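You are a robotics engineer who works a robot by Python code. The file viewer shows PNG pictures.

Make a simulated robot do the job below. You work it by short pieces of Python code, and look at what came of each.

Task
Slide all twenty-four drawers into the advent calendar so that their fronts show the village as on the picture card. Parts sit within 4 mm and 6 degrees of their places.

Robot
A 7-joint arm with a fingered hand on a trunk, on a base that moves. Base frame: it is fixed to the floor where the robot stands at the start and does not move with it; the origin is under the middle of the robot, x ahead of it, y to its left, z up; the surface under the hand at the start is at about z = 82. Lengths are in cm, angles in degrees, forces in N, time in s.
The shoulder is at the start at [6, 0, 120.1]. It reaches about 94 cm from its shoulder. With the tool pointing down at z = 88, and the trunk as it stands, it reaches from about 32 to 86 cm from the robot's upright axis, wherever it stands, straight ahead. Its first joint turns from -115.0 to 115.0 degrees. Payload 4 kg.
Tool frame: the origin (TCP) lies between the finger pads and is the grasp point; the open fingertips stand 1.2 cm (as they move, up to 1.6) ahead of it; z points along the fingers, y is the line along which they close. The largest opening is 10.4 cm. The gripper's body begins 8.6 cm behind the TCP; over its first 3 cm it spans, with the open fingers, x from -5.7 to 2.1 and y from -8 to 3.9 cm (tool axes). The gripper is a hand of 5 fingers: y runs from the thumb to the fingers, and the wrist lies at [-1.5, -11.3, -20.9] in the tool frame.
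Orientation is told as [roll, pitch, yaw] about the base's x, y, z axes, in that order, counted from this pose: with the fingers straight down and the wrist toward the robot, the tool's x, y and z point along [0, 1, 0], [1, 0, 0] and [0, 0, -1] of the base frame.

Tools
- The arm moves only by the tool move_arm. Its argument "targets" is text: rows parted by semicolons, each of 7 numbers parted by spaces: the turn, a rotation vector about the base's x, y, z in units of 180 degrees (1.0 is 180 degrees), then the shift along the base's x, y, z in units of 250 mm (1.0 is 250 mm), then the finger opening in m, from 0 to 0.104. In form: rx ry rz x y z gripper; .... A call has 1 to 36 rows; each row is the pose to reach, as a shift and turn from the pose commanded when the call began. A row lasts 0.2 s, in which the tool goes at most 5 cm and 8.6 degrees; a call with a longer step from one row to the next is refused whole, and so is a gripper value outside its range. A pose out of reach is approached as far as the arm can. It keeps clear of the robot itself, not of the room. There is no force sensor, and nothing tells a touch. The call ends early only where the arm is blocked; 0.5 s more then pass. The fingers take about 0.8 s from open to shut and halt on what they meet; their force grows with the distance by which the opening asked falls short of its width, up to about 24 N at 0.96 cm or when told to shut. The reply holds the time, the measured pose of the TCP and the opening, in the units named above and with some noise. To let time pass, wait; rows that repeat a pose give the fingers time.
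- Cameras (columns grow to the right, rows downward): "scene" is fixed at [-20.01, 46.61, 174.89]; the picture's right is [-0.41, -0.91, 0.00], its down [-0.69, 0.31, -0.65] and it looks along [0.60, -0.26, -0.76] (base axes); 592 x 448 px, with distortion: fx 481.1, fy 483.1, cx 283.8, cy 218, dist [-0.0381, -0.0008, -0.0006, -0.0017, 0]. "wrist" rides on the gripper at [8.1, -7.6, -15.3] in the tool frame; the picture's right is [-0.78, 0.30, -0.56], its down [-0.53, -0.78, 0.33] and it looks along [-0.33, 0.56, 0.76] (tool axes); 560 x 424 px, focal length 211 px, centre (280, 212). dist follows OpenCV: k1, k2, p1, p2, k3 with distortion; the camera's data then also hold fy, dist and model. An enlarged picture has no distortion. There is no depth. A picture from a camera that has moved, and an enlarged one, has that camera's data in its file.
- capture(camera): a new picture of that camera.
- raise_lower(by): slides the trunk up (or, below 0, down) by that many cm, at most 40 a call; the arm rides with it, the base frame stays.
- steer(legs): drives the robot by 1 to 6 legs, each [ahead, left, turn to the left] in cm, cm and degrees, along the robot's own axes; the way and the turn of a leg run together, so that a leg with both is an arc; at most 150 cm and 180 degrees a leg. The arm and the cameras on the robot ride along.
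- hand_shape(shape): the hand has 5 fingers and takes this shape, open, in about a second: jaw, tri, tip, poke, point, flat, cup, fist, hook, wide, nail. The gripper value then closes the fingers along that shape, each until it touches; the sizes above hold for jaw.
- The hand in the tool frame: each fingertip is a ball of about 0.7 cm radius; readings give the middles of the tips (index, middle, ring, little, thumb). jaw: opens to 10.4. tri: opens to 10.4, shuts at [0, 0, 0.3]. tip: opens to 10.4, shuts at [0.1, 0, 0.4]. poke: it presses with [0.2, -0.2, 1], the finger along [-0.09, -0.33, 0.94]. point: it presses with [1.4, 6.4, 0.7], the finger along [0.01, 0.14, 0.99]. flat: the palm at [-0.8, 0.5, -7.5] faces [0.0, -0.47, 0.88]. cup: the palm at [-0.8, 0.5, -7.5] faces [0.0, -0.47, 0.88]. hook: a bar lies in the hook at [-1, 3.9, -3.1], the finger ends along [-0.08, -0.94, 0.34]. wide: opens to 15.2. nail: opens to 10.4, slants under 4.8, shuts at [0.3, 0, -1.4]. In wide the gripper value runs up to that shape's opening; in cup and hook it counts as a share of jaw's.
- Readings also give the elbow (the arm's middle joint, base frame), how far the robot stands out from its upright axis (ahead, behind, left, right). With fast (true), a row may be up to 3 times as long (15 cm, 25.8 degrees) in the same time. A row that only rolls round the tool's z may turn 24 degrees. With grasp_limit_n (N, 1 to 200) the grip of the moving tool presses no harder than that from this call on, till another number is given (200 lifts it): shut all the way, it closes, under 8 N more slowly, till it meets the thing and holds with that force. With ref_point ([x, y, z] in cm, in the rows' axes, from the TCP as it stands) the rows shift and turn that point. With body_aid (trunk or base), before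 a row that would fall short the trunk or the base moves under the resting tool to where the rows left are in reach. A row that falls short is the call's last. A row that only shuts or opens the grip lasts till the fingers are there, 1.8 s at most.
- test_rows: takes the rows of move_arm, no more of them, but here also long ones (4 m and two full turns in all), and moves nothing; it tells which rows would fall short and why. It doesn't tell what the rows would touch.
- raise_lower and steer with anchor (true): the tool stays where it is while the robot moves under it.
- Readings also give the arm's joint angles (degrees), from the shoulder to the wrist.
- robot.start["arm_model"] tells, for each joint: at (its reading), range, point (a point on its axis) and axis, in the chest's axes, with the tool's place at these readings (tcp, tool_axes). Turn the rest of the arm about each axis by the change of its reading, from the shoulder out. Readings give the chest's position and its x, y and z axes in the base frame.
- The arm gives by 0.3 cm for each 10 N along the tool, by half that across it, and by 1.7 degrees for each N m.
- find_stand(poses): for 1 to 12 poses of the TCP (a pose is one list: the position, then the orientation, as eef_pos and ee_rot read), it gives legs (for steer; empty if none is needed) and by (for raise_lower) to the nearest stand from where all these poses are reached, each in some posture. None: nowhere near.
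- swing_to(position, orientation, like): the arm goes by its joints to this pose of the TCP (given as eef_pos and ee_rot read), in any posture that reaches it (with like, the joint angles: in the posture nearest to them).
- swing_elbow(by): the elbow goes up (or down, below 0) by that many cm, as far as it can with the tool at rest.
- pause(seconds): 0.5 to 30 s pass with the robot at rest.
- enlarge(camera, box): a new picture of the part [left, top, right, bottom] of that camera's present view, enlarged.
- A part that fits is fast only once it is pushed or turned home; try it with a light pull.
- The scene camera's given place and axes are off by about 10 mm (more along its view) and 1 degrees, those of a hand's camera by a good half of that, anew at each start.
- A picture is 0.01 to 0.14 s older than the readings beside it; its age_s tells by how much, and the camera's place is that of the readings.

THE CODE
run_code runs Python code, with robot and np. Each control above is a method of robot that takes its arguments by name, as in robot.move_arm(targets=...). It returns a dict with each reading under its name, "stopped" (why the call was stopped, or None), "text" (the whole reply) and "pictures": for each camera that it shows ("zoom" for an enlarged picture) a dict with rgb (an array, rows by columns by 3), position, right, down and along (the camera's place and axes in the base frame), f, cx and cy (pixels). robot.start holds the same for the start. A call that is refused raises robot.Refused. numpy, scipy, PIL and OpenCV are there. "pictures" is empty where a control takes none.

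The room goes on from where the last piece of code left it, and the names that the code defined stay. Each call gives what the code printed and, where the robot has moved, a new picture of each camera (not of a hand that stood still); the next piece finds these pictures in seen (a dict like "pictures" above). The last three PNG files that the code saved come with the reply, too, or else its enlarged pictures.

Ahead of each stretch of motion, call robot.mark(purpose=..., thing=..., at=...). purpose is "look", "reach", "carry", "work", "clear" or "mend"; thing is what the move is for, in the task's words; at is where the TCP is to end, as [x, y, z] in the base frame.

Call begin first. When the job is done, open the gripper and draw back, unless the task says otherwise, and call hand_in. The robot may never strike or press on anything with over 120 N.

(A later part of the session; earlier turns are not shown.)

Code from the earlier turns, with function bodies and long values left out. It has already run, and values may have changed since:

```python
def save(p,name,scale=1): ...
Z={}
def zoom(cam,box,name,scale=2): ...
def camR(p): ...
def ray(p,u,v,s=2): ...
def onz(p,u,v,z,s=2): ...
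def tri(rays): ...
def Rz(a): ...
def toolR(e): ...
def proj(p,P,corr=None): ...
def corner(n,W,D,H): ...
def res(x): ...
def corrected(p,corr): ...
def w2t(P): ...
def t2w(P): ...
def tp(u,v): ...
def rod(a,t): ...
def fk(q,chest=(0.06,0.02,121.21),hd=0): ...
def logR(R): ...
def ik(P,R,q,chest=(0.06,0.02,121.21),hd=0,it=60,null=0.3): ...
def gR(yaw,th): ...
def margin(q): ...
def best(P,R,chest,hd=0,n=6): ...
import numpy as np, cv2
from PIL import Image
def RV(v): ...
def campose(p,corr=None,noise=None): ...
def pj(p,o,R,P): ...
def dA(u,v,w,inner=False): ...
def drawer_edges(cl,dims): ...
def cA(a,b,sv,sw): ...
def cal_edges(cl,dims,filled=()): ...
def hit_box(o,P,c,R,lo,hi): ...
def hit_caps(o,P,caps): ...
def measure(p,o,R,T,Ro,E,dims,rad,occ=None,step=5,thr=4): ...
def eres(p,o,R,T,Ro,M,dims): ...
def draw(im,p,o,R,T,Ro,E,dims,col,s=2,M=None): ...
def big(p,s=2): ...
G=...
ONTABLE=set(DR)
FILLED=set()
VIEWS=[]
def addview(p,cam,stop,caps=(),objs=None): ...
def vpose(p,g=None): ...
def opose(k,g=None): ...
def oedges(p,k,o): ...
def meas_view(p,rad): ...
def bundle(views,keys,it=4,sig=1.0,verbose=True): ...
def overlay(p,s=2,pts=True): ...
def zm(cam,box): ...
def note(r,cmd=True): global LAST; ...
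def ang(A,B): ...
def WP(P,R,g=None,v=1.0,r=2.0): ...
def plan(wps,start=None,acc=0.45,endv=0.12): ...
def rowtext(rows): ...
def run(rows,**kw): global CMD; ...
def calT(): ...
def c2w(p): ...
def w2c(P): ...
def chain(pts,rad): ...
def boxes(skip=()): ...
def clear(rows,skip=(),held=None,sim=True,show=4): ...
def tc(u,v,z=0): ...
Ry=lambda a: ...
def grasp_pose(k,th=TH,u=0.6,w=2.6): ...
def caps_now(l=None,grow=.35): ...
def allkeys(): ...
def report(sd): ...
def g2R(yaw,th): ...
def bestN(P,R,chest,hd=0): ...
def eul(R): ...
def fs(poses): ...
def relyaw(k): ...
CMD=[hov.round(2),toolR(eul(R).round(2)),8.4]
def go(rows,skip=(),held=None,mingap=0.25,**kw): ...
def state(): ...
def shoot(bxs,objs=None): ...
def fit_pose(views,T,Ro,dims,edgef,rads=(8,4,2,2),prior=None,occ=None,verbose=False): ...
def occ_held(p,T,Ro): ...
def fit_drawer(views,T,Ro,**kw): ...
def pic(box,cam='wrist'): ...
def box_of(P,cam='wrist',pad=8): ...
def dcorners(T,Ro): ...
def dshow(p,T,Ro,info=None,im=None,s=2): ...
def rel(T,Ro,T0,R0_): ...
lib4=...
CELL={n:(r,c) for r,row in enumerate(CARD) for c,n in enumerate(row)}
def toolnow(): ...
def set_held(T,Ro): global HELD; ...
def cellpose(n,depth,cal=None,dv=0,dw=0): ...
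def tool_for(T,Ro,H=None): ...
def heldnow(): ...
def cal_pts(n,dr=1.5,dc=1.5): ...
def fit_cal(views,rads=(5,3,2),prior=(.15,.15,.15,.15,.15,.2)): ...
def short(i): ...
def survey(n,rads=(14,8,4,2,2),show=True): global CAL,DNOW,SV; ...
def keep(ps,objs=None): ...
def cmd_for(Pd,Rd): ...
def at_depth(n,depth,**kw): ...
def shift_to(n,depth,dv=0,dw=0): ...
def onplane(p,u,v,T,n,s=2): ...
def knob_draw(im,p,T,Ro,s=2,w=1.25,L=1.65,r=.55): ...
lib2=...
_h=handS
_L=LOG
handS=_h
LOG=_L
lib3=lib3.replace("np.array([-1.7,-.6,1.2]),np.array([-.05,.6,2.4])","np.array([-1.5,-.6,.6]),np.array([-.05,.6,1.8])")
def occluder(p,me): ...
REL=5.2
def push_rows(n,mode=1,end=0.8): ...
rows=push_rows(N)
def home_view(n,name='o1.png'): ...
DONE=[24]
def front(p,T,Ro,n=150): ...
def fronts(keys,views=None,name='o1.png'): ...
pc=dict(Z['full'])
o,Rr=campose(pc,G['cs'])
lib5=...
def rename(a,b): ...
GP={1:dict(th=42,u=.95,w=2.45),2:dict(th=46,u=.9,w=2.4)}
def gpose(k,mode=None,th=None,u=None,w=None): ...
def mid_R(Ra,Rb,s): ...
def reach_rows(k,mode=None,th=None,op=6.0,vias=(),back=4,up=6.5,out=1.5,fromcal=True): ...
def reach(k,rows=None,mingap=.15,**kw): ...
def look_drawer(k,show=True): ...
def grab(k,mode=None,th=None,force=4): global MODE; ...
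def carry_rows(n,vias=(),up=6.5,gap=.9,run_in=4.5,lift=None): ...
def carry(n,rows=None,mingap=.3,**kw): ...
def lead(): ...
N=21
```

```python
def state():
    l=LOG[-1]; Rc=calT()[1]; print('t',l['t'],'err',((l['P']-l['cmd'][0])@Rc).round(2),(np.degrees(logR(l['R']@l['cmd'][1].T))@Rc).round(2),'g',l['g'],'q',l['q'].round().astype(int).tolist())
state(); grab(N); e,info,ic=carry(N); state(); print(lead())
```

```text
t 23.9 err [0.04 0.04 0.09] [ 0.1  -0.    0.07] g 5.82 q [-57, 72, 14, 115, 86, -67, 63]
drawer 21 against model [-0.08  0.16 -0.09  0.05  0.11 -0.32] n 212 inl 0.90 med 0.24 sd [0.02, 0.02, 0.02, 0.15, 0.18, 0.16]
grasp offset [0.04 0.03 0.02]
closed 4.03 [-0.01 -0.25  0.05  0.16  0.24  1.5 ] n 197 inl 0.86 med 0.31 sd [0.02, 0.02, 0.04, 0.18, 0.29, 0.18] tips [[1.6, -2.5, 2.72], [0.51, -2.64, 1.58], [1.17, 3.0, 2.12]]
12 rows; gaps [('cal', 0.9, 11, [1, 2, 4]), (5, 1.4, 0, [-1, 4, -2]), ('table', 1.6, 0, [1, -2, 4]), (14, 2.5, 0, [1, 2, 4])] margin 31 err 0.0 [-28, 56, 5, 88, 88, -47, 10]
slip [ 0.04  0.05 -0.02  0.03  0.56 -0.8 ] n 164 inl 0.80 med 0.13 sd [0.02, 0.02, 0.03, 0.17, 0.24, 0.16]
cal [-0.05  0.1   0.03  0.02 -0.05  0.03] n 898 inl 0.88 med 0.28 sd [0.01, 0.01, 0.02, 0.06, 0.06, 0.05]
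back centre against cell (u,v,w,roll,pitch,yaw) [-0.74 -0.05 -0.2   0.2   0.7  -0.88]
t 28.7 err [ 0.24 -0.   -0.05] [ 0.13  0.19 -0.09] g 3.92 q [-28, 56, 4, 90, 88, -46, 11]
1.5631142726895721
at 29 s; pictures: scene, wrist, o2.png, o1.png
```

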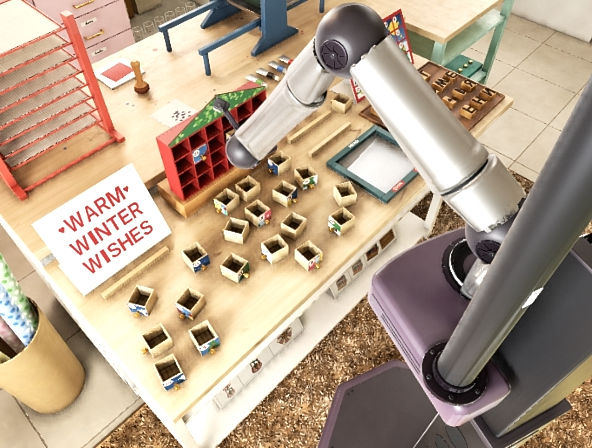

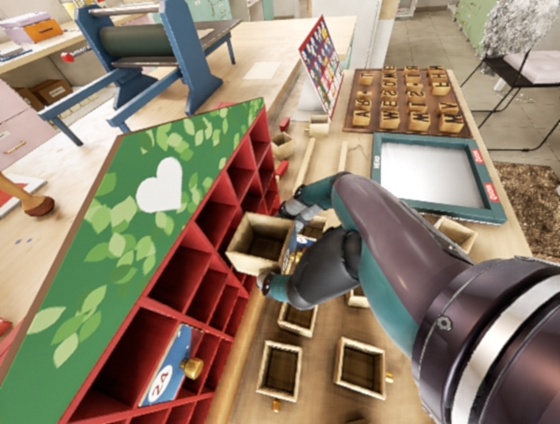

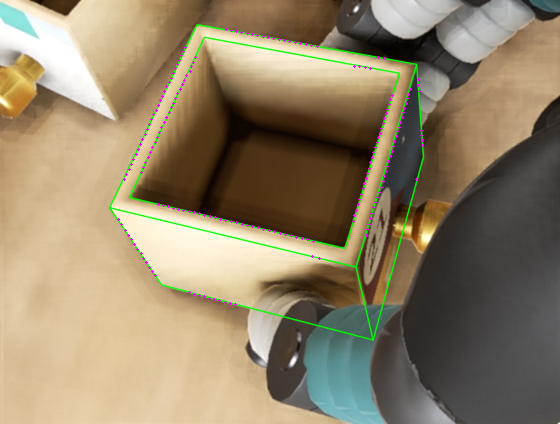

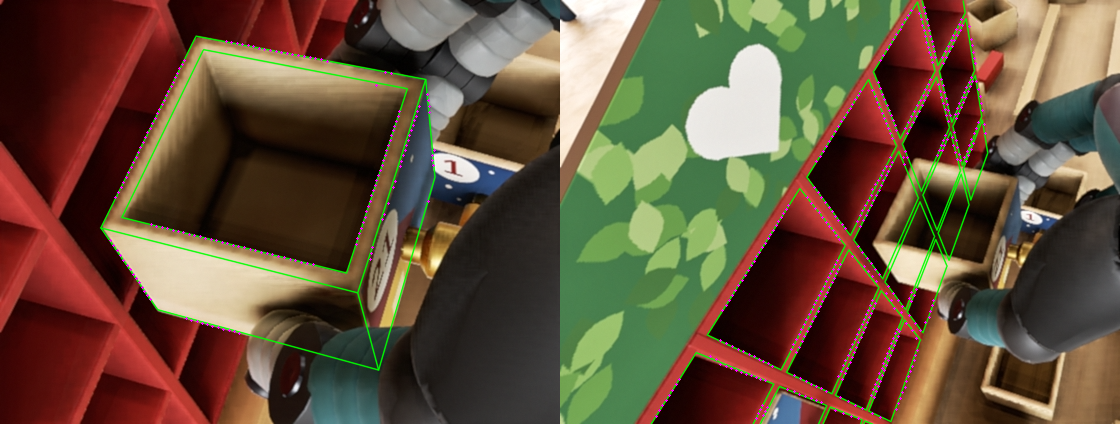

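```python
lib6=r'''
def good(info,ic): return info['inl']>.55 and info['n']>50 and ic['inl']>.6
def align(n,e,tol=.075):
    for it in range(4):
        rot=np.abs(e[3:]); okrot=rot[0]<.9 and rot[1]<1.3 and rot[2]<1.3
        if okrot and max(abs(e[1]),abs(e[2]))<(tol if e[0]>-.45 else .12): return e
        dep=-.3 if it==0 and e[0]<-.4 else min(e[0]+.04,-.15)
        if okrot: P,R=shift_to(n,dep),CMD[1]
        else: P,R=at_depth(n,dep)
        run([((P+CMD[0])/2,mid_R(CMD[1],R,.5),0),(P,R,0)] if np.linalg.norm(P-CMD[0])>.3 else [(P,R,0)])
        e,info,ic=survey(n,rads=(6,3,2,2)); assert good(info,ic)
        if okrot or it>0: tol+=.015
    raise RuntimeError('not lined up')
def enter(n,e,margin=.3):
    H0=HELD; rows=[(shift_to(n,d),CMD[1],0) for d in ([-.3] if e[0]<-.55 else [])+[-.08,.15,.5]]
    run(rows); e,info,ic=survey(n,rads=(10,5,3,2)); assert good(info,ic)
    assert e[0]>.25 and np.abs(e[3:]).max()<3,'did not enter'
    return e
def slide(n,margin=.35):
    dep=min(G['dd'][1]-lead()-.75-margin,2.3); run(plan([WP(shift_to(n,dep,dw=-.03),CMD[1],0,v=.16)],endv=.07))
    e,info,ic=survey(n,rads=(8,4,3,2)); assert e[0]>dep-.35 and np.abs(e[3:]).max()<4,'did not slide in'
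    return e
def push(n,end=.85):
    rows=push_rows(n,MODE,end); robot.mark(purpose='work',thing='drawer %s'%n,at=rows[-1][0].round(1).tolist()); go(rows,mingap=-.1)
    home_view(n); FILLED.add(CELL[n]); DONE.append(n); state()
def home_view(n,name='o3.png'):
    global CAL
    p=pic(box_of(np.r_[cal_pts(n,.8,.8)],pad=4)); q=pic(box_of(cal_pts(n,4,6),pad=2))
    Tc,Rc,ic=fit_cal([p,q]); print('cal',rel(Tc,Rc,*calT()),short(ic)); CAL=(Tc,Rc); T,Ro=cellpose(n,G['dd'][1],(Tc,Rc),dw=-.1)
    im=big(p,1); o,R=vpose(p); d=G['dd']; sg=np.sign(((o-T)@Ro)[1])
    for du,col in ((0,(0,255,0)),(-.4,(0,0,255))):
        uv,_=pj(p,o,R,np.array([[du,-sg*d[0]/2,d[2]],[du,sg*d[0]/2,d[2]],[du,sg*d[0]/2,0]])@Ro.T+T); cv2.polylines(im,[(uv*16).astype(np.int32)],False,col,1,cv2.LINE_AA,4)
    Image.fromarray(im).save(name); Pt,Rt=toolnow(); print('tips',((LOG[-1]['ft'][[0,1,4]]@Rt.T+Pt-T)@Ro).round(2).tolist())
def finish(n,e):
    e=align(n,e); e=enter(n,e); e=slide(n); push(n)
'''
open('lib6.py','w').write(lib6); exec(lib6)
finish(N,e)
```

```text
slip [-0.02  0.02  0.03  0.09  0.22 -0.03] n 163 inl 0.87 med 0.15 sd [0.02, 0.02, 0.04, 0.17, 0.28, 0.17]
cal [-0.08  0.12  0.05 -0.04  0.03  0.02] n 858 inl 0.87 med 0.31 sd [0.01, 0.01, 0.02, 0.06, 0.06, 0.05]
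back centre against cell (u,v,w,roll,pitch,yaw) [-0.37  0.04  0.05  0.26  0.86 -0.88]
slip [ 0.01  0.03  0.02  0.19 -0.25  0.07] n 114 inl 0.82 med 0.14 sd [0.02, 0.03, 0.04, 0.2, 0.32, 0.21]
cal [-0.05  0.01  0.06 -0.    0.01  0.03] n 769 inl 0.87 med 0.29 sd [0.01, 0.02, 0.02, 0.07, 0.06, 0.05]
back centre against cell (u,v,w,roll,pitch,yaw) [ 0.5   0.04  0.05  0.46  0.59 -0.85]
slip [ 0.    0.05  0.03  0.13 -0.66  0.26] n 88 inl 0.74 med 0.18 sd [0.06, 0.2, 0.23, 1.5, 0.32, 0.35]
cal [-0.05  0.07 -0.16 -0.   -0.05  0.05] n 653 inl 0.87 med 0.25 sd [0.01, 0.02, 0.03, 0.08, 0.06, 0.05]
back centre against cell (u,v,w,roll,pitch,yaw) [ 2.04  0.01  0.05  0.6  -0.07 -0.62]
8 rows; gaps [('cal', 0.1, 7, [1, 3, 0]), ('knob11', 2.0, 7, [0, -3, 0]), ('gable', 3.0, 7, [1, 4, -4]), ('gable2', 3.0, 7, [1, 4, -4])] margin 63 err 0.0 [-28, 60, 10, 80, 91, -51, 4]
cal [-0.07  0.08  0.03 -0.08  0.05  0.01] n 846 inl 0.81 med 0.26 sd [0.01, 0.02, 0.02, 0.07, 0.04, 0.04]
tips [[-1.13, -0.23, 2.86], [-2.3, -0.06, 1.6], [-1.6, 6.65, 2.33]]
t 34.0 err [-0.11 -0.    0.07] [ 0.23  0.09 -0.29] g 5.25 q [-30, 59, 7, 81, 93, -50, 5]
at 34 s; pictures: scene, wrist, o1.png, o3.png
```

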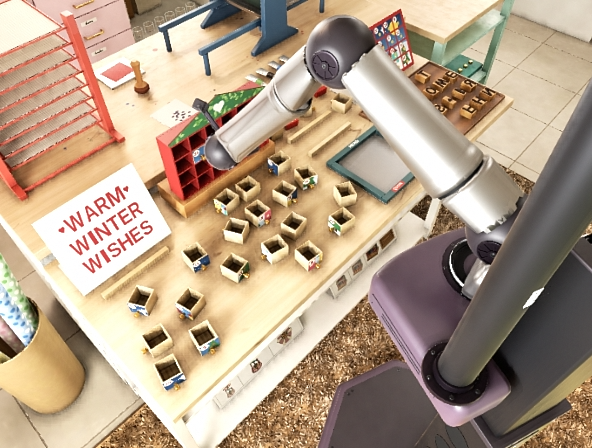

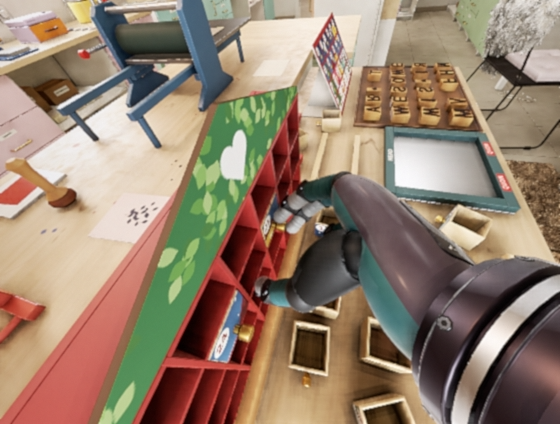

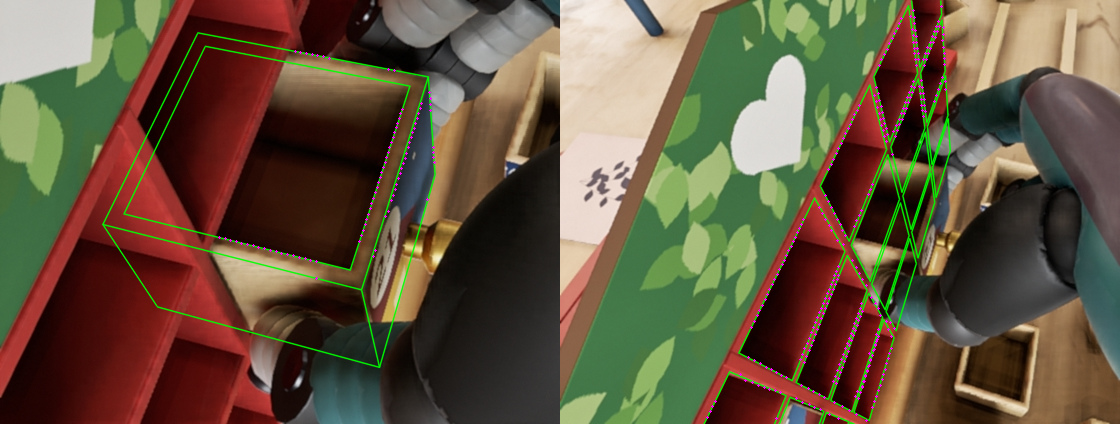

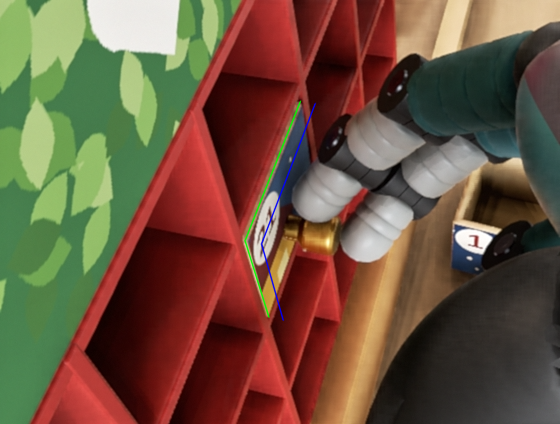

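```python
def test(rows,**kw):
    clear(rows,**kw); t=robot.test_rows(targets=rowtext(rows if len(rows)<=36 else rows[1::2]))['text']; print('   ',t.split('\nfingertips')[0]); return t.startswith('every row')
for k in (3,20,5,'U1',8,17,14,22): print(k); test(reach_rows(k))
```

```text
3
15 rows; gaps [(3, 0.8, 14, [0, -4, 0]), ('table', 0.8, 14, [-1, 4, 0]), ('knob13', 0.9, 0, [1, 3, 0]), ('k3', 1.5, 14, [-3, 1, -4])] margin 25 err 0.0 [-70, 83, 26, 68, 111, -88, 37]
    every row is in reach
20
17 rows; gaps [(20, 0.8, 16, [0, -4, 0]), ('table', 0.8, 16, [-1, 4, 0]), ('knob13', 0.9, 0, [1, 3, 0]), ('k20', 1.5, 16, [-3, 1, -3])] margin 14 err 0.0 [-80, 95, 29, 35, 112, -100, 24]
    every row is in reach
5
12 rows; gaps [(5, 0.8, 10, [0, -4, 0]), ('table', 0.8, 11, [-1, 4, 0]), ('knob13', 0.9, 0, [1, 3, 0]), ('k5', 1.5, 11, [-3, 1, -4])] margin 25 err 0.0 [-49, 71, 9, 120, 80, -63, 68]
    every row is in reach
U1
19 rows; gaps [(20, -0.2, 18, [0, -4, -2]), ('table', 0.7, 18, [1, 4, 0]), ('U1', 0.8, 17, [0, -4, 0]), ('knob13', 1.0, 0, [1, 3, 0])] margin 0 err 0.67 [-80, 108, 30, 2, 98, -96, -123]
    would fall short: row 18, 19 (row 18: joint 4 at its end (1 is at the shoulder); short by 1.0 cm and 0.0 degrees; the last pose is in reach with the trunk moved by -5.0 cm; with body_aid the robot looks for a place from which the rows are in reach)
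8
21 rows; gaps [(3, 0.2, 20, [0, -4, -3]), ('table', 0.7, 20, [1, 4, 0]), (8, 0.8, 20, [0, -4, 0]), ('knob13', 1.0, 0, [1, 3, 0])] margin 43 err 0.0 [-63, 78, 19, 72, 88, -70, -96]
    every row is in reach
17
22 rows; gaps [('table', 0.7, 21, [1, 4, 0]), (17, 0.8, 20, [0, -4, 0]), ('knob13', 1.0, 0, [1, 3, 0]), ('U1', 1.3, 21, [0, -4, -5])] margin 48 err 0.0 [-63, 84, 18, 55, 82, -59, -112]
    every row is in reach
14
19 rows; gaps [('table', 0.7, 18, [1, 4, 0]), (14, 0.8, 18, [0, -4, 0]), ('knob13', 1.0, 0, [1, 3, 0]), (2, 1.3, 18, [1, 4, -4])] margin 46 err 0.0 [-46, 71, 12, 95, 91, -67, -77]
    every row is in reach
22
19 rows; gaps [('table', 0.7, 18, [1, 4, 0]), (22, 0.8, 17, [0, -4, 0]), (19, 0.9, 18, [1, 4, -5]), ('knob13', 1.0, 0, [1, 3, 0])] margin 28 err 0.0 [-39, 68, -5, 119, 62, -55, -50]
    every row is in reach
at 34 s; pictures: scene, wrist
```

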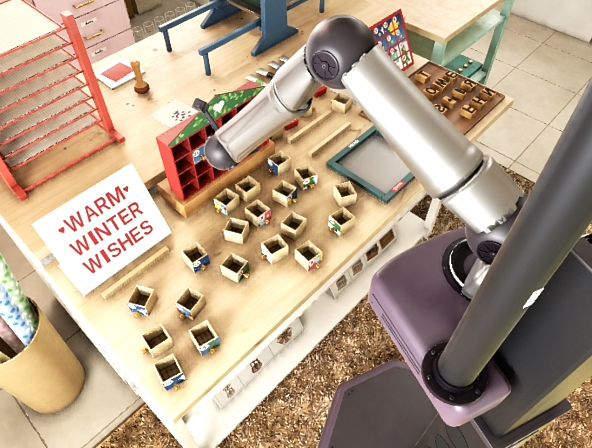

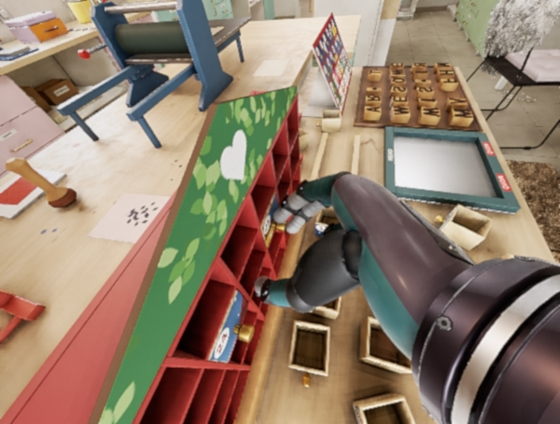

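```python
lib4=lib4.replace("T,Ro,info=fit_drawer([p],T0,Ro0,rads=rads);","T,Ro,info=fit_drawer([p],T0,Ro0,rads=rads,prior=prior);").replace("def survey(n,rads=(14,8,4,2,2),show=True):","def survey(n,rads=(14,8,4,2,2),show=True,prior=None):")
_hn=None; exec(lib4)
lib6=lib6.replace("survey(n,rads=(8,4,3,2));","survey(n,rads=(8,4,3,2),prior=(.5,.1,.1,.7,2,2));"); exec(lib6)
BIAS={1:np.array([.03,.05,-.015,-.1,.3,-.95]),2:np.zeros(6)}
def lifted():
    global HELD
    b=BIAS[MODE]; HELD=(HELD[0]+HELD[1]@b[:3],HELD[1]@RV(b[3:]))
def around(bxs=((0,130,187,271),(130,40,317,181),(0,270,200,421),(170,270,370,421),(200,170,340,276))):
    ps=[pic(b) for b in bxs]
    for p in ps: p['mx']=14
    keep(ps)
    for rad in (6,3,2):
        for p in ps: meas_view(p,rad)
        bundle(ps,[('n',len(LOG))],it=2,verbose=False)
    return ps
def refine(): 
    sd=bundle(VIEWS,allkeys(),it=2); return sd
def carry_rows(n,vias=(),up=6.5,gap=.9,run_in=4.5,lift=None):
    Pt,Rt=tool_for(*cellpose(n,-gap,dw=.07)); U=calT()[1][:,0]; pre=Pt-run_in*U
    return plan([WP(CMD[0]+([0,0,up] if lift is None else lift),CMD[1],0,v=.7,r=3)]+list(vias)+[WP(pre,Rt,0,r=3.5),WP(Pt,Rt,0,v=.4)],endv=.06)
N=3; reach(N); state(); around(); grab(N); lifted(); e,info,ic=carry(N); state()
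```

```text
15 rows; gaps [(3, 0.8, 14, [0, -4, 0]), ('table', 0.8, 14, [-1, 4, 0]), ('knob13', 0.9, 0, [1, 3, 0]), ('k3', 1.5, 14, [-3, 1, -4])] margin 25 err 0.0 [-70, 83, 26, 68, 111, -88, 37]
t 37.5 err [0.1  0.02 0.15] [-0.39  0.08  0.13] g 6.08 q [-72, 81, 22, 69, 115, -86, 37]
drawer 3 against model [ 0.   -0.01 -0.01  0.04  0.15 -0.32] n 209 inl 0.87 med 0.38 sd [0.01, 0.02, 0.02, 0.15, 0.17, 0.16]
grasp offset [ 0.09 -0.01 -0.1 ]
closed 3.93 [-0.14  0.02  0.08 -0.04  0.27  0.25] n 194 inl 0.85 med 0.30 sd [0.02, 0.02, 0.03, 0.18, 0.23, 0.16] tips [[1.93, -2.53, 2.57], [0.7, -2.49, 1.6], [1.2, 2.96, 2.15]]
12 rows; gaps [('cal', 0.9, 11, [4, 0, 2]), ('table', 1.6, 0, [1, 2, 4]), ('knob11', 2.3, 11, [1, 2, 4]), (20, 3.1, 0, [0, -3, -2])] margin 27 err 0.0 [-37, 61, 15, 79, 93, -61, 6]
slip [-0.01 -0.05 -0.02 -0.25 -1.84  2.42] n 174 inl 0.79 med 0.18 sd [0.02, 0.02, 0.03, 0.18, 0.22, 0.15]
cal [-0.15  0.06  0.04 -0.04 -0.04  0.02] n 793 inl 0.88 med 0.27 sd [0.02, 0.02, 0.02, 0.07, 0.07, 0.05]
back centre against cell (u,v,w,roll,pitch,yaw) [-0.97  0.07  0.13 -0.3  -1.9   2.51]
t 41.9 err [0.08 0.03 0.  ] [-0.13 -0.11  0.13] g 3.93 q [-39, 60, 11, 81, 95, -59, 8]
at 42 s; pictures: scene, wrist, o2.png, o1.png
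```

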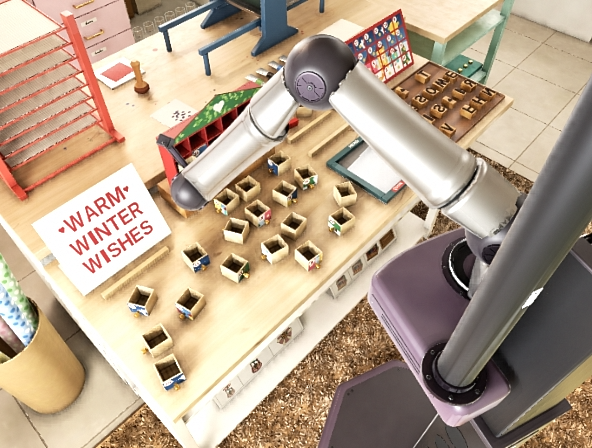

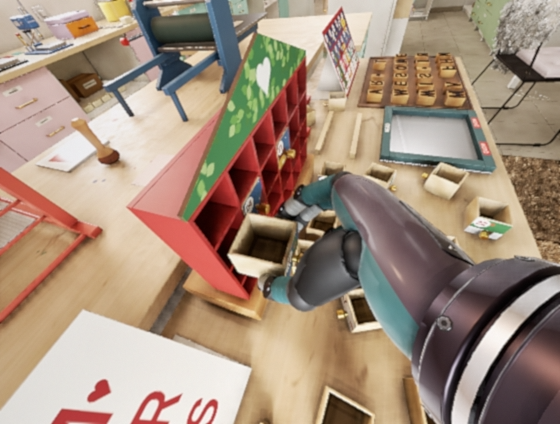

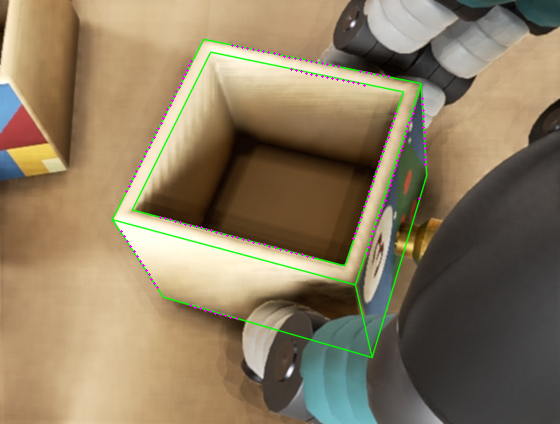

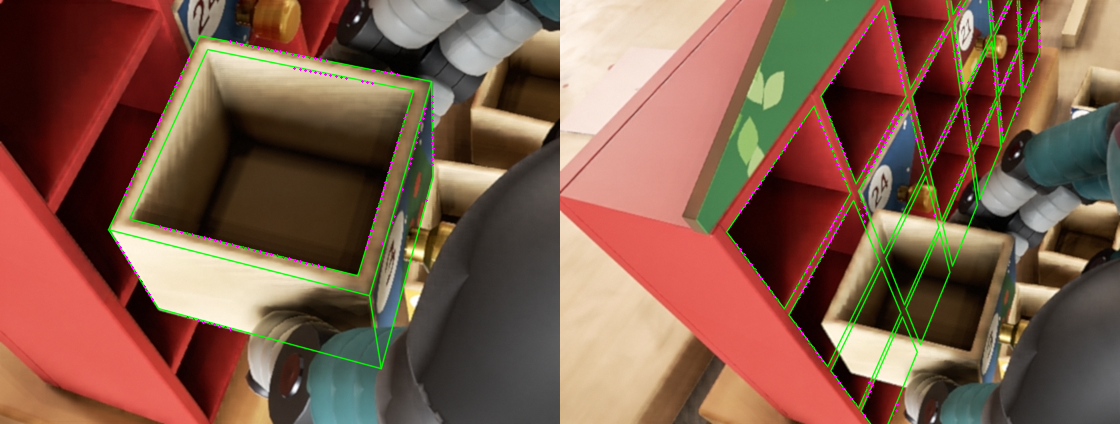

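```python
HREC=[]
def hrec(): 
    b=(gR if MODE==1 else g2R)(0,GP[MODE]['th']); x=np.r_[-HELD[0]@HELD[1],np.degrees(logR(b@HELD[1]))]; HREC.append((MODE,x)); print('in hand',x)
hrec(); BIAS[1]=np.array([.03,.03,-.02,-.2,0,0])
finish(N,e); refine(); fronts(['U1',2],name='o2.png')
```

```text
in hand [ 1.09  0.03  2.38 -0.11 -1.04  1.11]
slip [ 0.04  0.09  0.04  1.09  1.27 -2.12] n 185 inl 0.78 med 0.27 sd [0.02, 0.02, 0.03, 0.17, 0.21, 0.16]
cal [-0.25 -0.02  0.11 -0.05 -0.09 -0.11] n 752 inl 0.87 med 0.28 sd [0.02, 0.03, 0.03, 0.08, 0.06, 0.05]
back centre against cell (u,v,w,roll,pitch,yaw) [-0.23 -0.04 -0.13  1.11  1.16 -2.25]
slip [-0.07 -0.05  0.01 -0.64  0.52  1.09] n 178 inl 0.79 med 0.23 sd [0.02, 0.02, 0.03, 0.17, 0.24, 0.17]
cal [-0.06  0.    0.08 -0.14 -0.11  0.11] n 745 inl 0.87 med 0.25 sd [0.02, 0.03, 0.03, 0.08, 0.07, 0.05]
back centre against cell (u,v,w,roll,pitch,yaw) [-0.27  0.07 -0.06 -0.58  0.85  0.9 ]
slip [-0.03  0.04  0.02  0.33  0.27 -0.12] n 140 inl 0.74 med 0.17 sd [0.02, 0.03, 0.03, 0.2, 0.25, 0.19]
cal [ 0.05  0.1   0.02 -0.07 -0.11  0.05] n 645 inl 0.87 med 0.28 sd [0.02, 0.03, 0.03, 0.08, 0.07, 0.06]
back centre against cell (u,v,w,roll,pitch,yaw) [ 0.58  0.01  0.04 -0.33  0.96  0.96]
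slip [ 0.04  0.01 -0.01  0.43  0.21 -0.6 ] n 120 inl 0.70 med 0.33 sd [0.02, 0.05, 0.06, 0.37, 0.24, 0.23]
cal [-0.06  0.09  0.12 -0.03 -0.07 -0.01] n 574 inl 0.84 med 0.29 sd [0.02, 0.04, 0.04, 0.1, 0.09, 0.06]
back centre against cell (u,v,w,roll,pitch,yaw) [ 1.65 -0.06 -0.07  0.02  1.16  0.33]
9 rows; gaps [('cal', 0.1, 8, [1, 3, 0]), ('knob11', 0.8, 0, [-1, 3, 0]), ('gable2', 2.9, 8, [1, 4, -4]), ('gable', 3.1, 0, [1, 4, -4])] margin 50 err 0.0 [-39, 66, 17, 67, 96, -65, -1]
cal [-0.1   0.09  0.15 -0.02 -0.01 -0.07] n 655 inl 0.77 med 0.32 sd [0.01, 0.03, 0.04, 0.08, 0.05, 0.05]
tips [[-1.14, -0.16, 2.75], [-2.41, -0.22, 1.63], [-1.94, 6.66, 2.01]]
t 48.5 err [ 0.   -0.18  0.15] [-0.15  0.06 -0.31] g 5.33 q [-42, 65, 13, 69, 99, -63, 0]
n 19615 med 0.293 in1 0.9
U1 [304]
2 [640, 106, 58]
at 49 s; pictures: scene, wrist, o1.png, o3.png, o2.png
```

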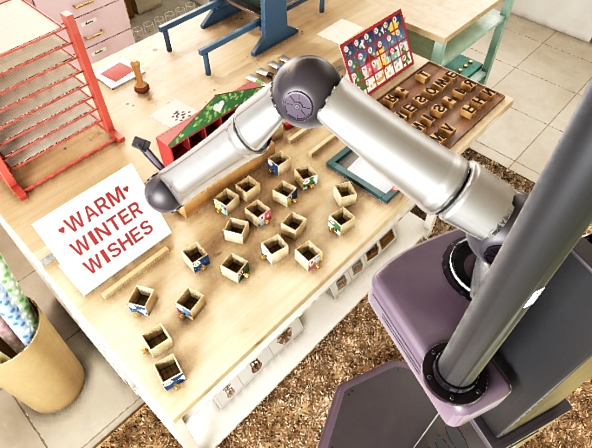

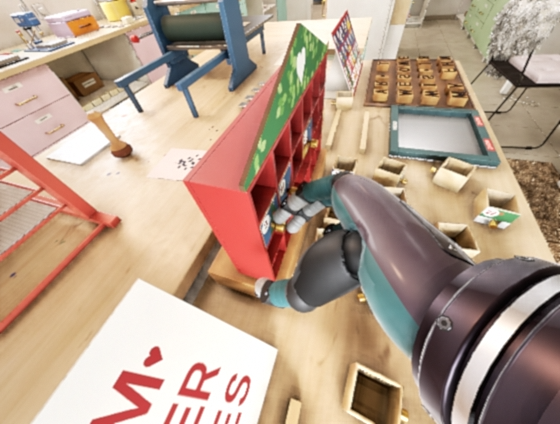

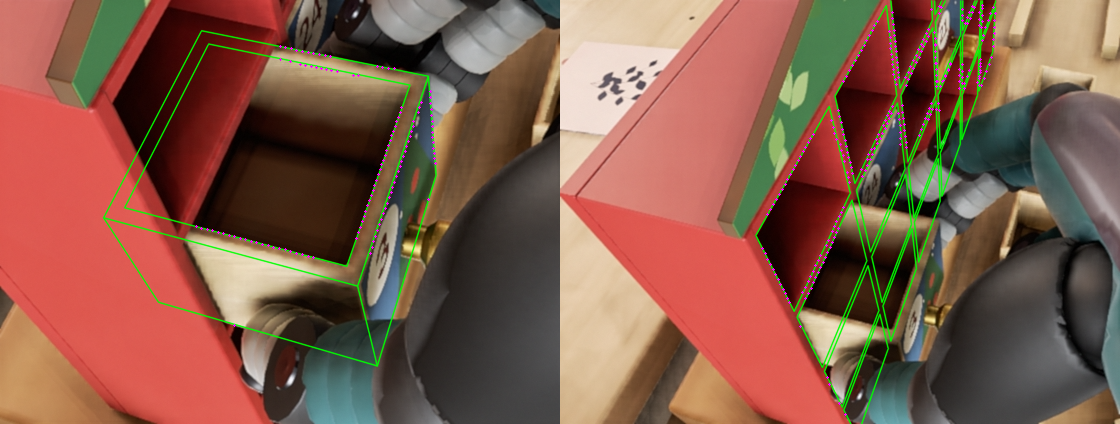

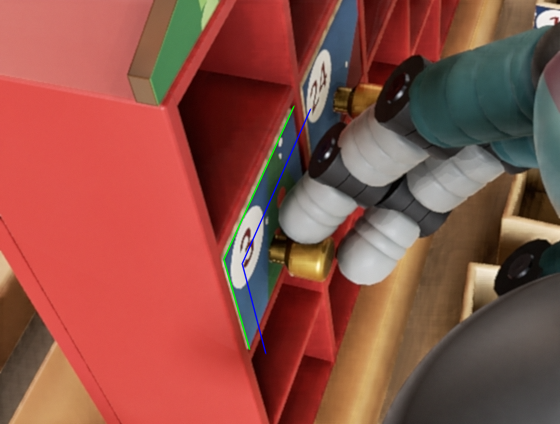

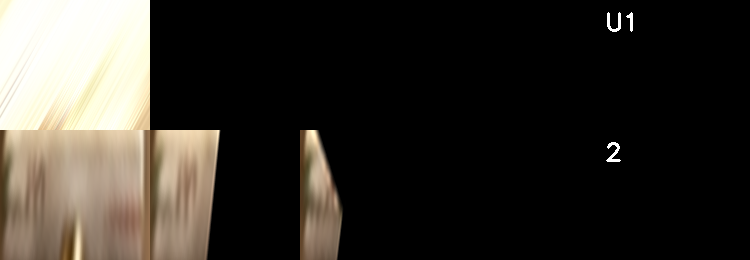

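```python
N=20; reach(N); state(); around(); grab(N,force=8); lifted(); hrec(); e,info,ic=carry(N); state(); hrec(); fronts(['U1'],name='o3.png')
```

```text
14 rows; gaps [(20, 0.8, 13, [0, -4, 0]), ('knob10', 0.8, 0, [1, 3, 0]), ('table', 0.8, 13, [-1, 4, 0]), ('k20', 1.5, 13, [-3, 1, -4])] margin 14 err 0.0 [-80, 94, 29, 36, 113, -100, 25]
t 51.8 err [-0.18  0.11  0.13] [-0.22 -0.05  0.03] g 6.03 q [-82, 93, 24, 37, 118, -99, 25]
drawer 20 against model [-0.01  0.01 -0.    0.    0.18 -0.58] n 196 inl 0.84 med 0.41 sd [0.01, 0.02, 0.02, 0.14, 0.16, 0.16]
grasp offset [0.26 0.02 0.08]
closed 4.0 [0.   0.08 0.05 0.43 0.4  0.42] n 182 inl 0.81 med 0.32 sd [0.02, 0.02, 0.03, 0.18, 0.23, 0.17] tips [[2.0, -2.54, 2.75], [0.71, -2.55, 1.52], [1.29, 2.97, 2.15]]
in hand [ 1.06 -0.01  2.47  0.35  0.66 -0.22]
17 rows; gaps [('cal', 0.9, 16, [1, -2, 4]), ('gable', 0.9, 16, [4, -2, 2]), ('gable2', 0.9, 16, [4, -2, 2]), ('table', 1.6, 0, [1, 2, 4])] margin 15 err 0.0 [-23, 51, 11, 90, 87, -49, 4]
slip [-0.01 -0.01  0.06  0.03  0.28 -0.02] n 174 inl 0.79 med 0.22 sd [0.02, 0.02, 0.03, 0.18, 0.22, 0.16]
cal [-0.15  0.07 -0.04  0.03  0.07 -0.02] n 701 inl 0.84 med 0.28 sd [0.01, 0.02, 0.03, 0.08, 0.06, 0.05]
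back centre against cell (u,v,w,roll,pitch,yaw) [-0.93 -0.01  0.07 -0.03  0.34  0.14]
t 57.9 err [-0.03  0.15 -0.09] [-0.15  0.16 -0.01] g 3.98 q [-27, 49, 6, 92, 89, -47, 6]
in hand [ 1.06  0.01  2.42  0.38  0.94 -0.24]
U1 [1798, 522, 304]
at 58 s; pictures: scene, wrist, o2.png, o1.png, o3.png
```

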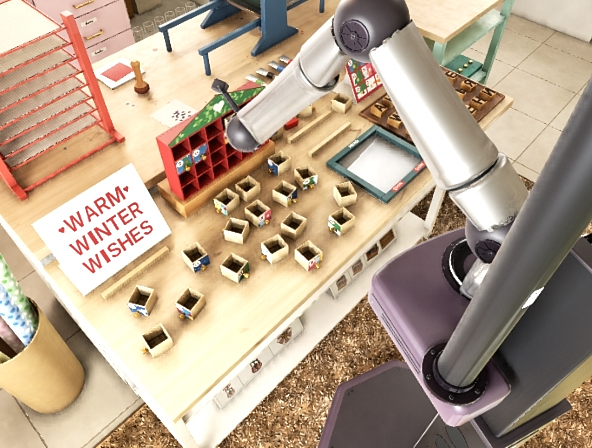

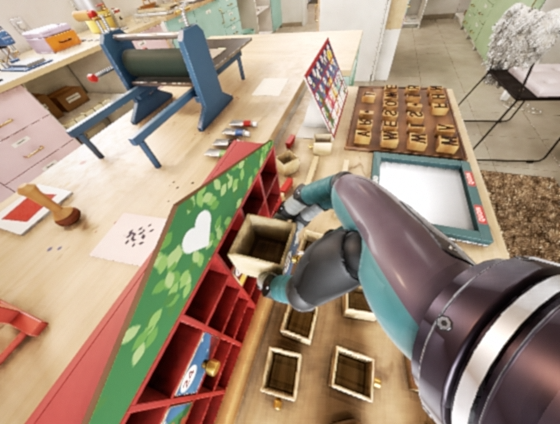

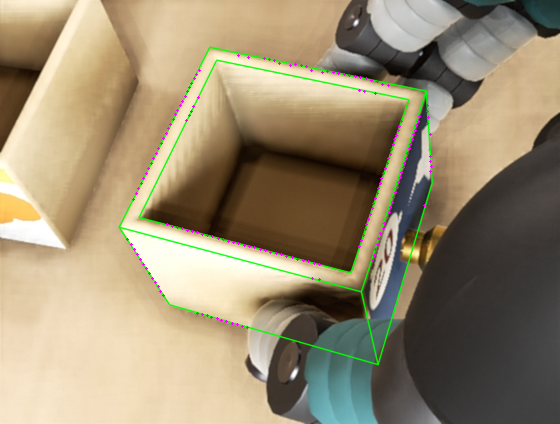

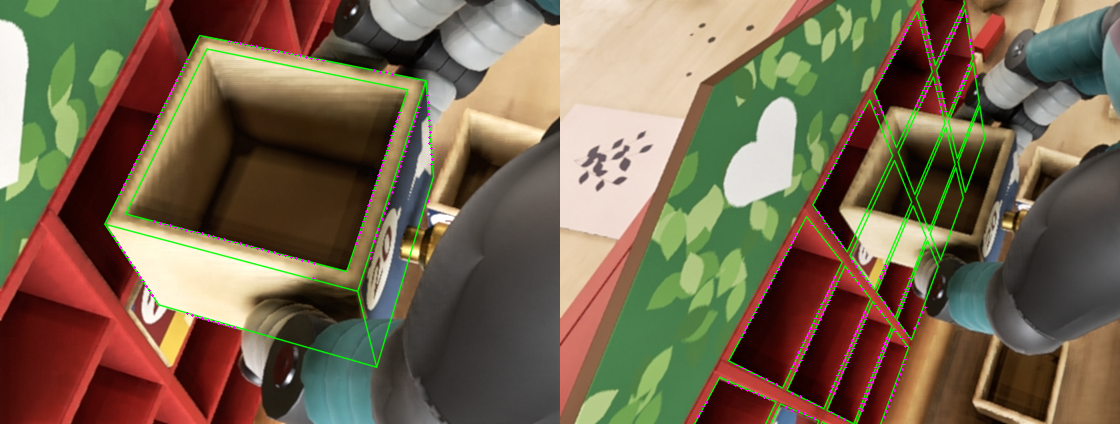

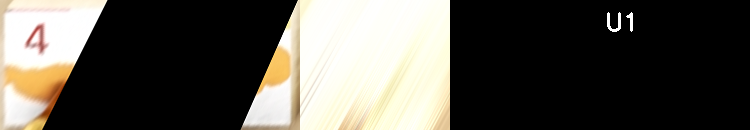

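```python
rename('U1',4)
finish(N,e); refine()
for k in (8,17): print(k); test(reach_rows(k))
```

```text
slip [-0.    0.05  0.04  0.23 -0.32 -0.13] n 139 inl 0.81 med 0.19 sd [0.02, 0.03, 0.04, 0.23, 0.23, 0.18]
cal [0.08 0.02 0.05 0.02 0.06 0.11] n 586 inl 0.80 med 0.33 sd [0.02, 0.02, 0.04, 0.09, 0.06, 0.06]
back centre against cell (u,v,w,roll,pitch,yaw) [0.52 0.06 0.02 0.19 0.   0.06]
slip [ 0.02  0.01 -0.01  0.07 -0.89 -0.07] n 112 inl 0.77 med 0.22 sd [0.02, 0.04, 0.05, 0.35, 0.26, 0.22]
cal [ 0.06  0.01  0.09  0.02  0.08 -0.  ] n 513 inl 0.82 med 0.28 sd [0.02, 0.02, 0.05, 0.09, 0.07, 0.06]
back centre against cell (u,v,w,roll,pitch,yaw) [ 1.54 -0.03  0.04  0.21 -0.86 -0.06]
9 rows; gaps [('cal', -0.0, 8, [1, 3, 0]), ('gable', 0.5, 8, [1, 4, 0]), ('gable2', 0.5, 8, [1, 4, 0]), ('knob13', 3.5, 8, [-1, 3, 0])] margin 60 err 0.0 [-26, 55, 12, 82, 92, -52, -1]
cal [-0.01  0.03 -0.01  0.09 -0.09 -0.02] n 545 inl 0.76 med 0.34 sd [0.01, 0.02, 0.03, 0.1, 0.05, 0.05]
tips [[-1.02, -0.1, 2.62], [-2.28, -0.18, 1.45], [-1.69, 6.59, 2.18]]
t 62.9 err [-0.22 -0.03  0.11] [-0.15  0.36 -0.11] g 5.21 q [-29, 53, 7, 84, 94, -50, 1]
n 20873 med 0.296 in1 0.9
8
21 rows; gaps [('knob03', 0.7, 0, [1, 3, 0]), ('table', 0.7, 20, [1, 4, 0]), (8, 0.8, 19, [0, -4, 0]), ('cal', 1.6, 0, [1, 3, 0])] margin 43 err 0.0 [-63, 78, 19, 73, 88, -71, -96]
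    every row is in reach
17
22 rows; gaps [('table', 0.7, 21, [1, 4, 0]), ('knob03', 0.7, 0, [1, 3, 0]), (17, 0.8, 21, [0, -4, 0]), (4, 1.3, 21, [0, -4, -5])] margin 48 err 0.0 [-63, 84, 18, 56, 82, -60, -112]
    every row is in reach
at 63 s; pictures: scene, wrist, o1.png, o3.png
```

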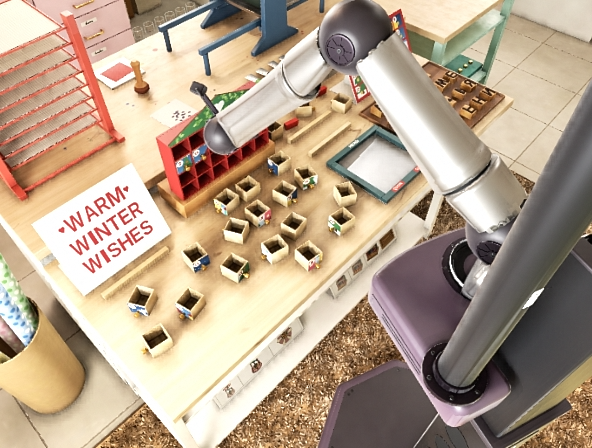

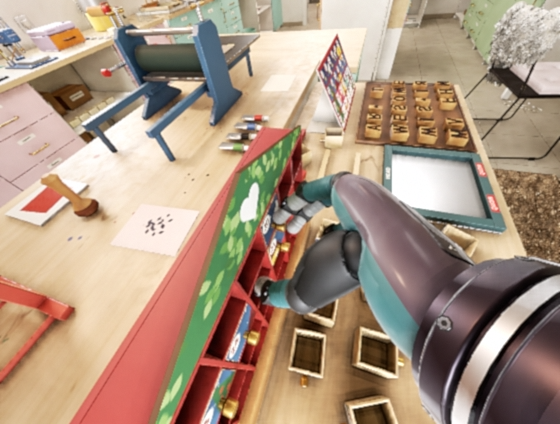

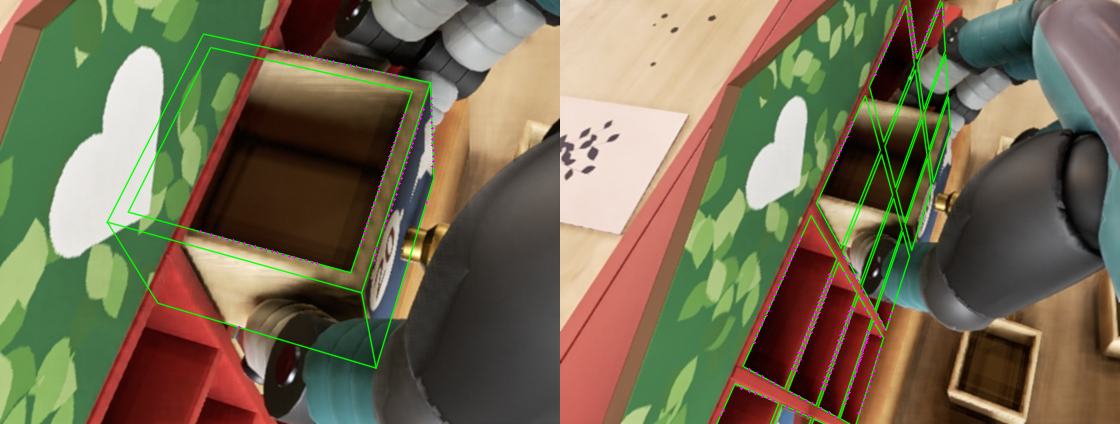

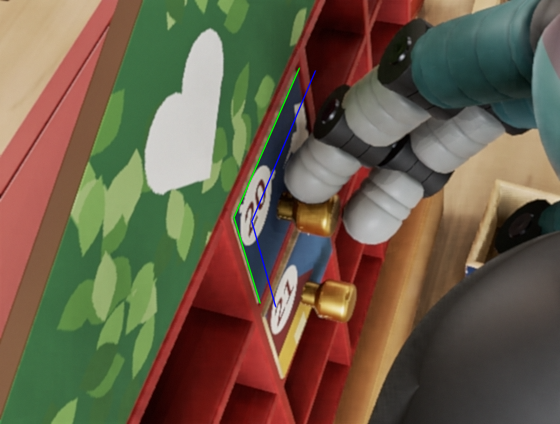

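```python
GP[1]['u']=.85; GP[2]['u']=.85
N=8; reach(N); state(); ps=around(((0,130,187,271),(130,40,317,181),(0,270,200,421),(200,170,340,276))); T,Ro,info=look_drawer(N)
Pt,Rt=toolnow(); print((LOG[-1]['ft']@Rt.T+Pt-T)@Ro)
p=pic(box_of(np.array([Pt+[0,0,16],Pt-[0,0,4],Pt+Ro@[-18,0,0],Pt+Ro@[6,0,0]]),'scene'),'scene'); Image.fromarray(big(p,1)).save('o1.png')
```

```text
21 rows; gaps [('knob03', 0.7, 0, [1, 3, 0]), ('table', 0.7, 20, [1, 4, 0]), (8, 0.8, 19, [0, -4, 0]), ('cal', 1.6, 0, [1, 3, 0])] margin 43 err 0.0 [-63, 78, 19, 72, 88, -71, -96]
t 67.6 err [0.   0.14 0.06] [-0.19 -0.04 -0.06] g 5.86 q [-65, 78, 17, 70, 90, -70, -97]
drawer 8 against model [ 0.41  0.19  0.11 -0.07 -0.2  -0.81] n 121 inl 0.88 med 0.19 sd [0.05, 0.02, 0.01, 0.18, 0.2, 0.37]
[[ 0.12  3.73  1.4 ]
 [ 1.39  3.71  2.64]
 [-1.76 -0.66  8.05]
 [-1.49 -0.74  9.18]
 [ 0.75 -3.75  2.17]]
at 68 s; pictures: scene, wrist, o2.png, o1.png
```

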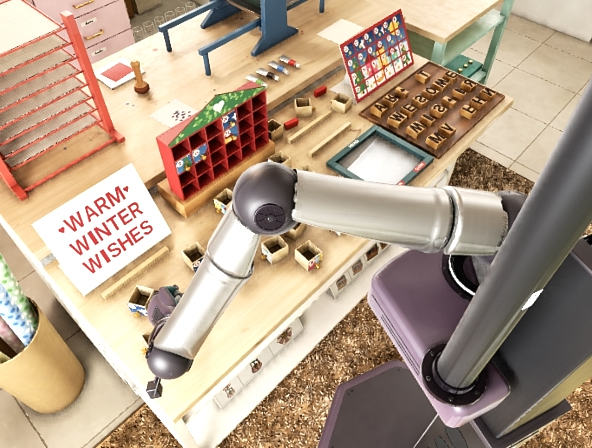

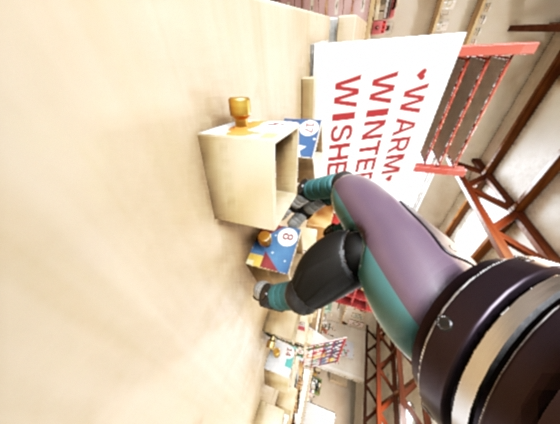

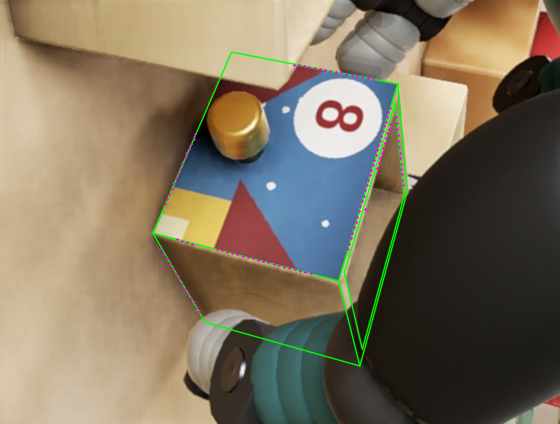

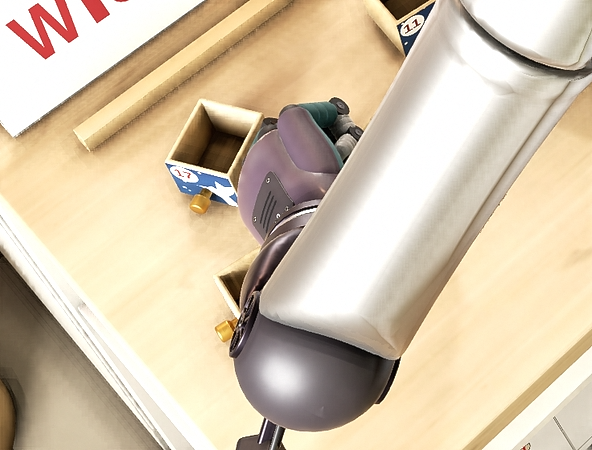

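```python
ps+=around(((180,90,330,235),(230,300,350,400),(230,200,330,290)))
for rad in (5,3,2):
    for p in ps: meas_view(p,rad)
    sd=bundle(VIEWS,allkeys(),it=2)
report({k:v for k,v in sd.items() if not isinstance(k,tuple)}); print(G[('n',len(LOG))])
T,Ro,info=look_drawer(N); Pt,Rt=toolnow(); print((LOG[-1]['ft']@Rt.T+Pt-T)@Ro)
Image.fromarray(overlay(ps[4])).save('o1.png')
```

```text
n 21454 med 0.305 in1 0.88
n 21294 med 0.301 in1 0.89
n 21214 med 0.3 in1 0.89
cs [0.161, -0.572, -0.913, -1.002, -0.741, 0.882] [0.075, 0.062, 0.308, 0.026, 0.033, 0.034]
cw [0.103, 0.114, -0.214, -0.196, 0.273, -0.527] [0.082, 0.037, 0.218, 0.025, 0.032, 0.041]
zt [81.676] [0.145]
dd [4.362, 4.777, 3.726, 0.283] [0.006, 0.007, 0.01, 0.003]
cal [69.367, 24.348, 86.831, 21.592] [0.115, 0.069, 0.149, 0.052]
cd [4.924, 4.32, 0.431, 0.383] [0.007, 0.006, 0.007, 0.007]
[ 0.01 -0.   -0.02 -0.02 -0.04  0.06]
drawer 8 against model [ 0.36  0.17  0.09 -0.08 -0.15 -0.95] n 120 inl 0.90 med 0.18 sd [0.04, 0.02, 0.01, 0.18, 0.2, 0.34]
[[ 0.17  3.77  1.39]
 [ 1.43  3.74  2.63]
 [-1.72 -0.63  8.04]
 [-1.45 -0.71  9.17]
 [ 0.8  -3.72  2.16]]
at 68 s; pictures: o2.png, o1.png
```

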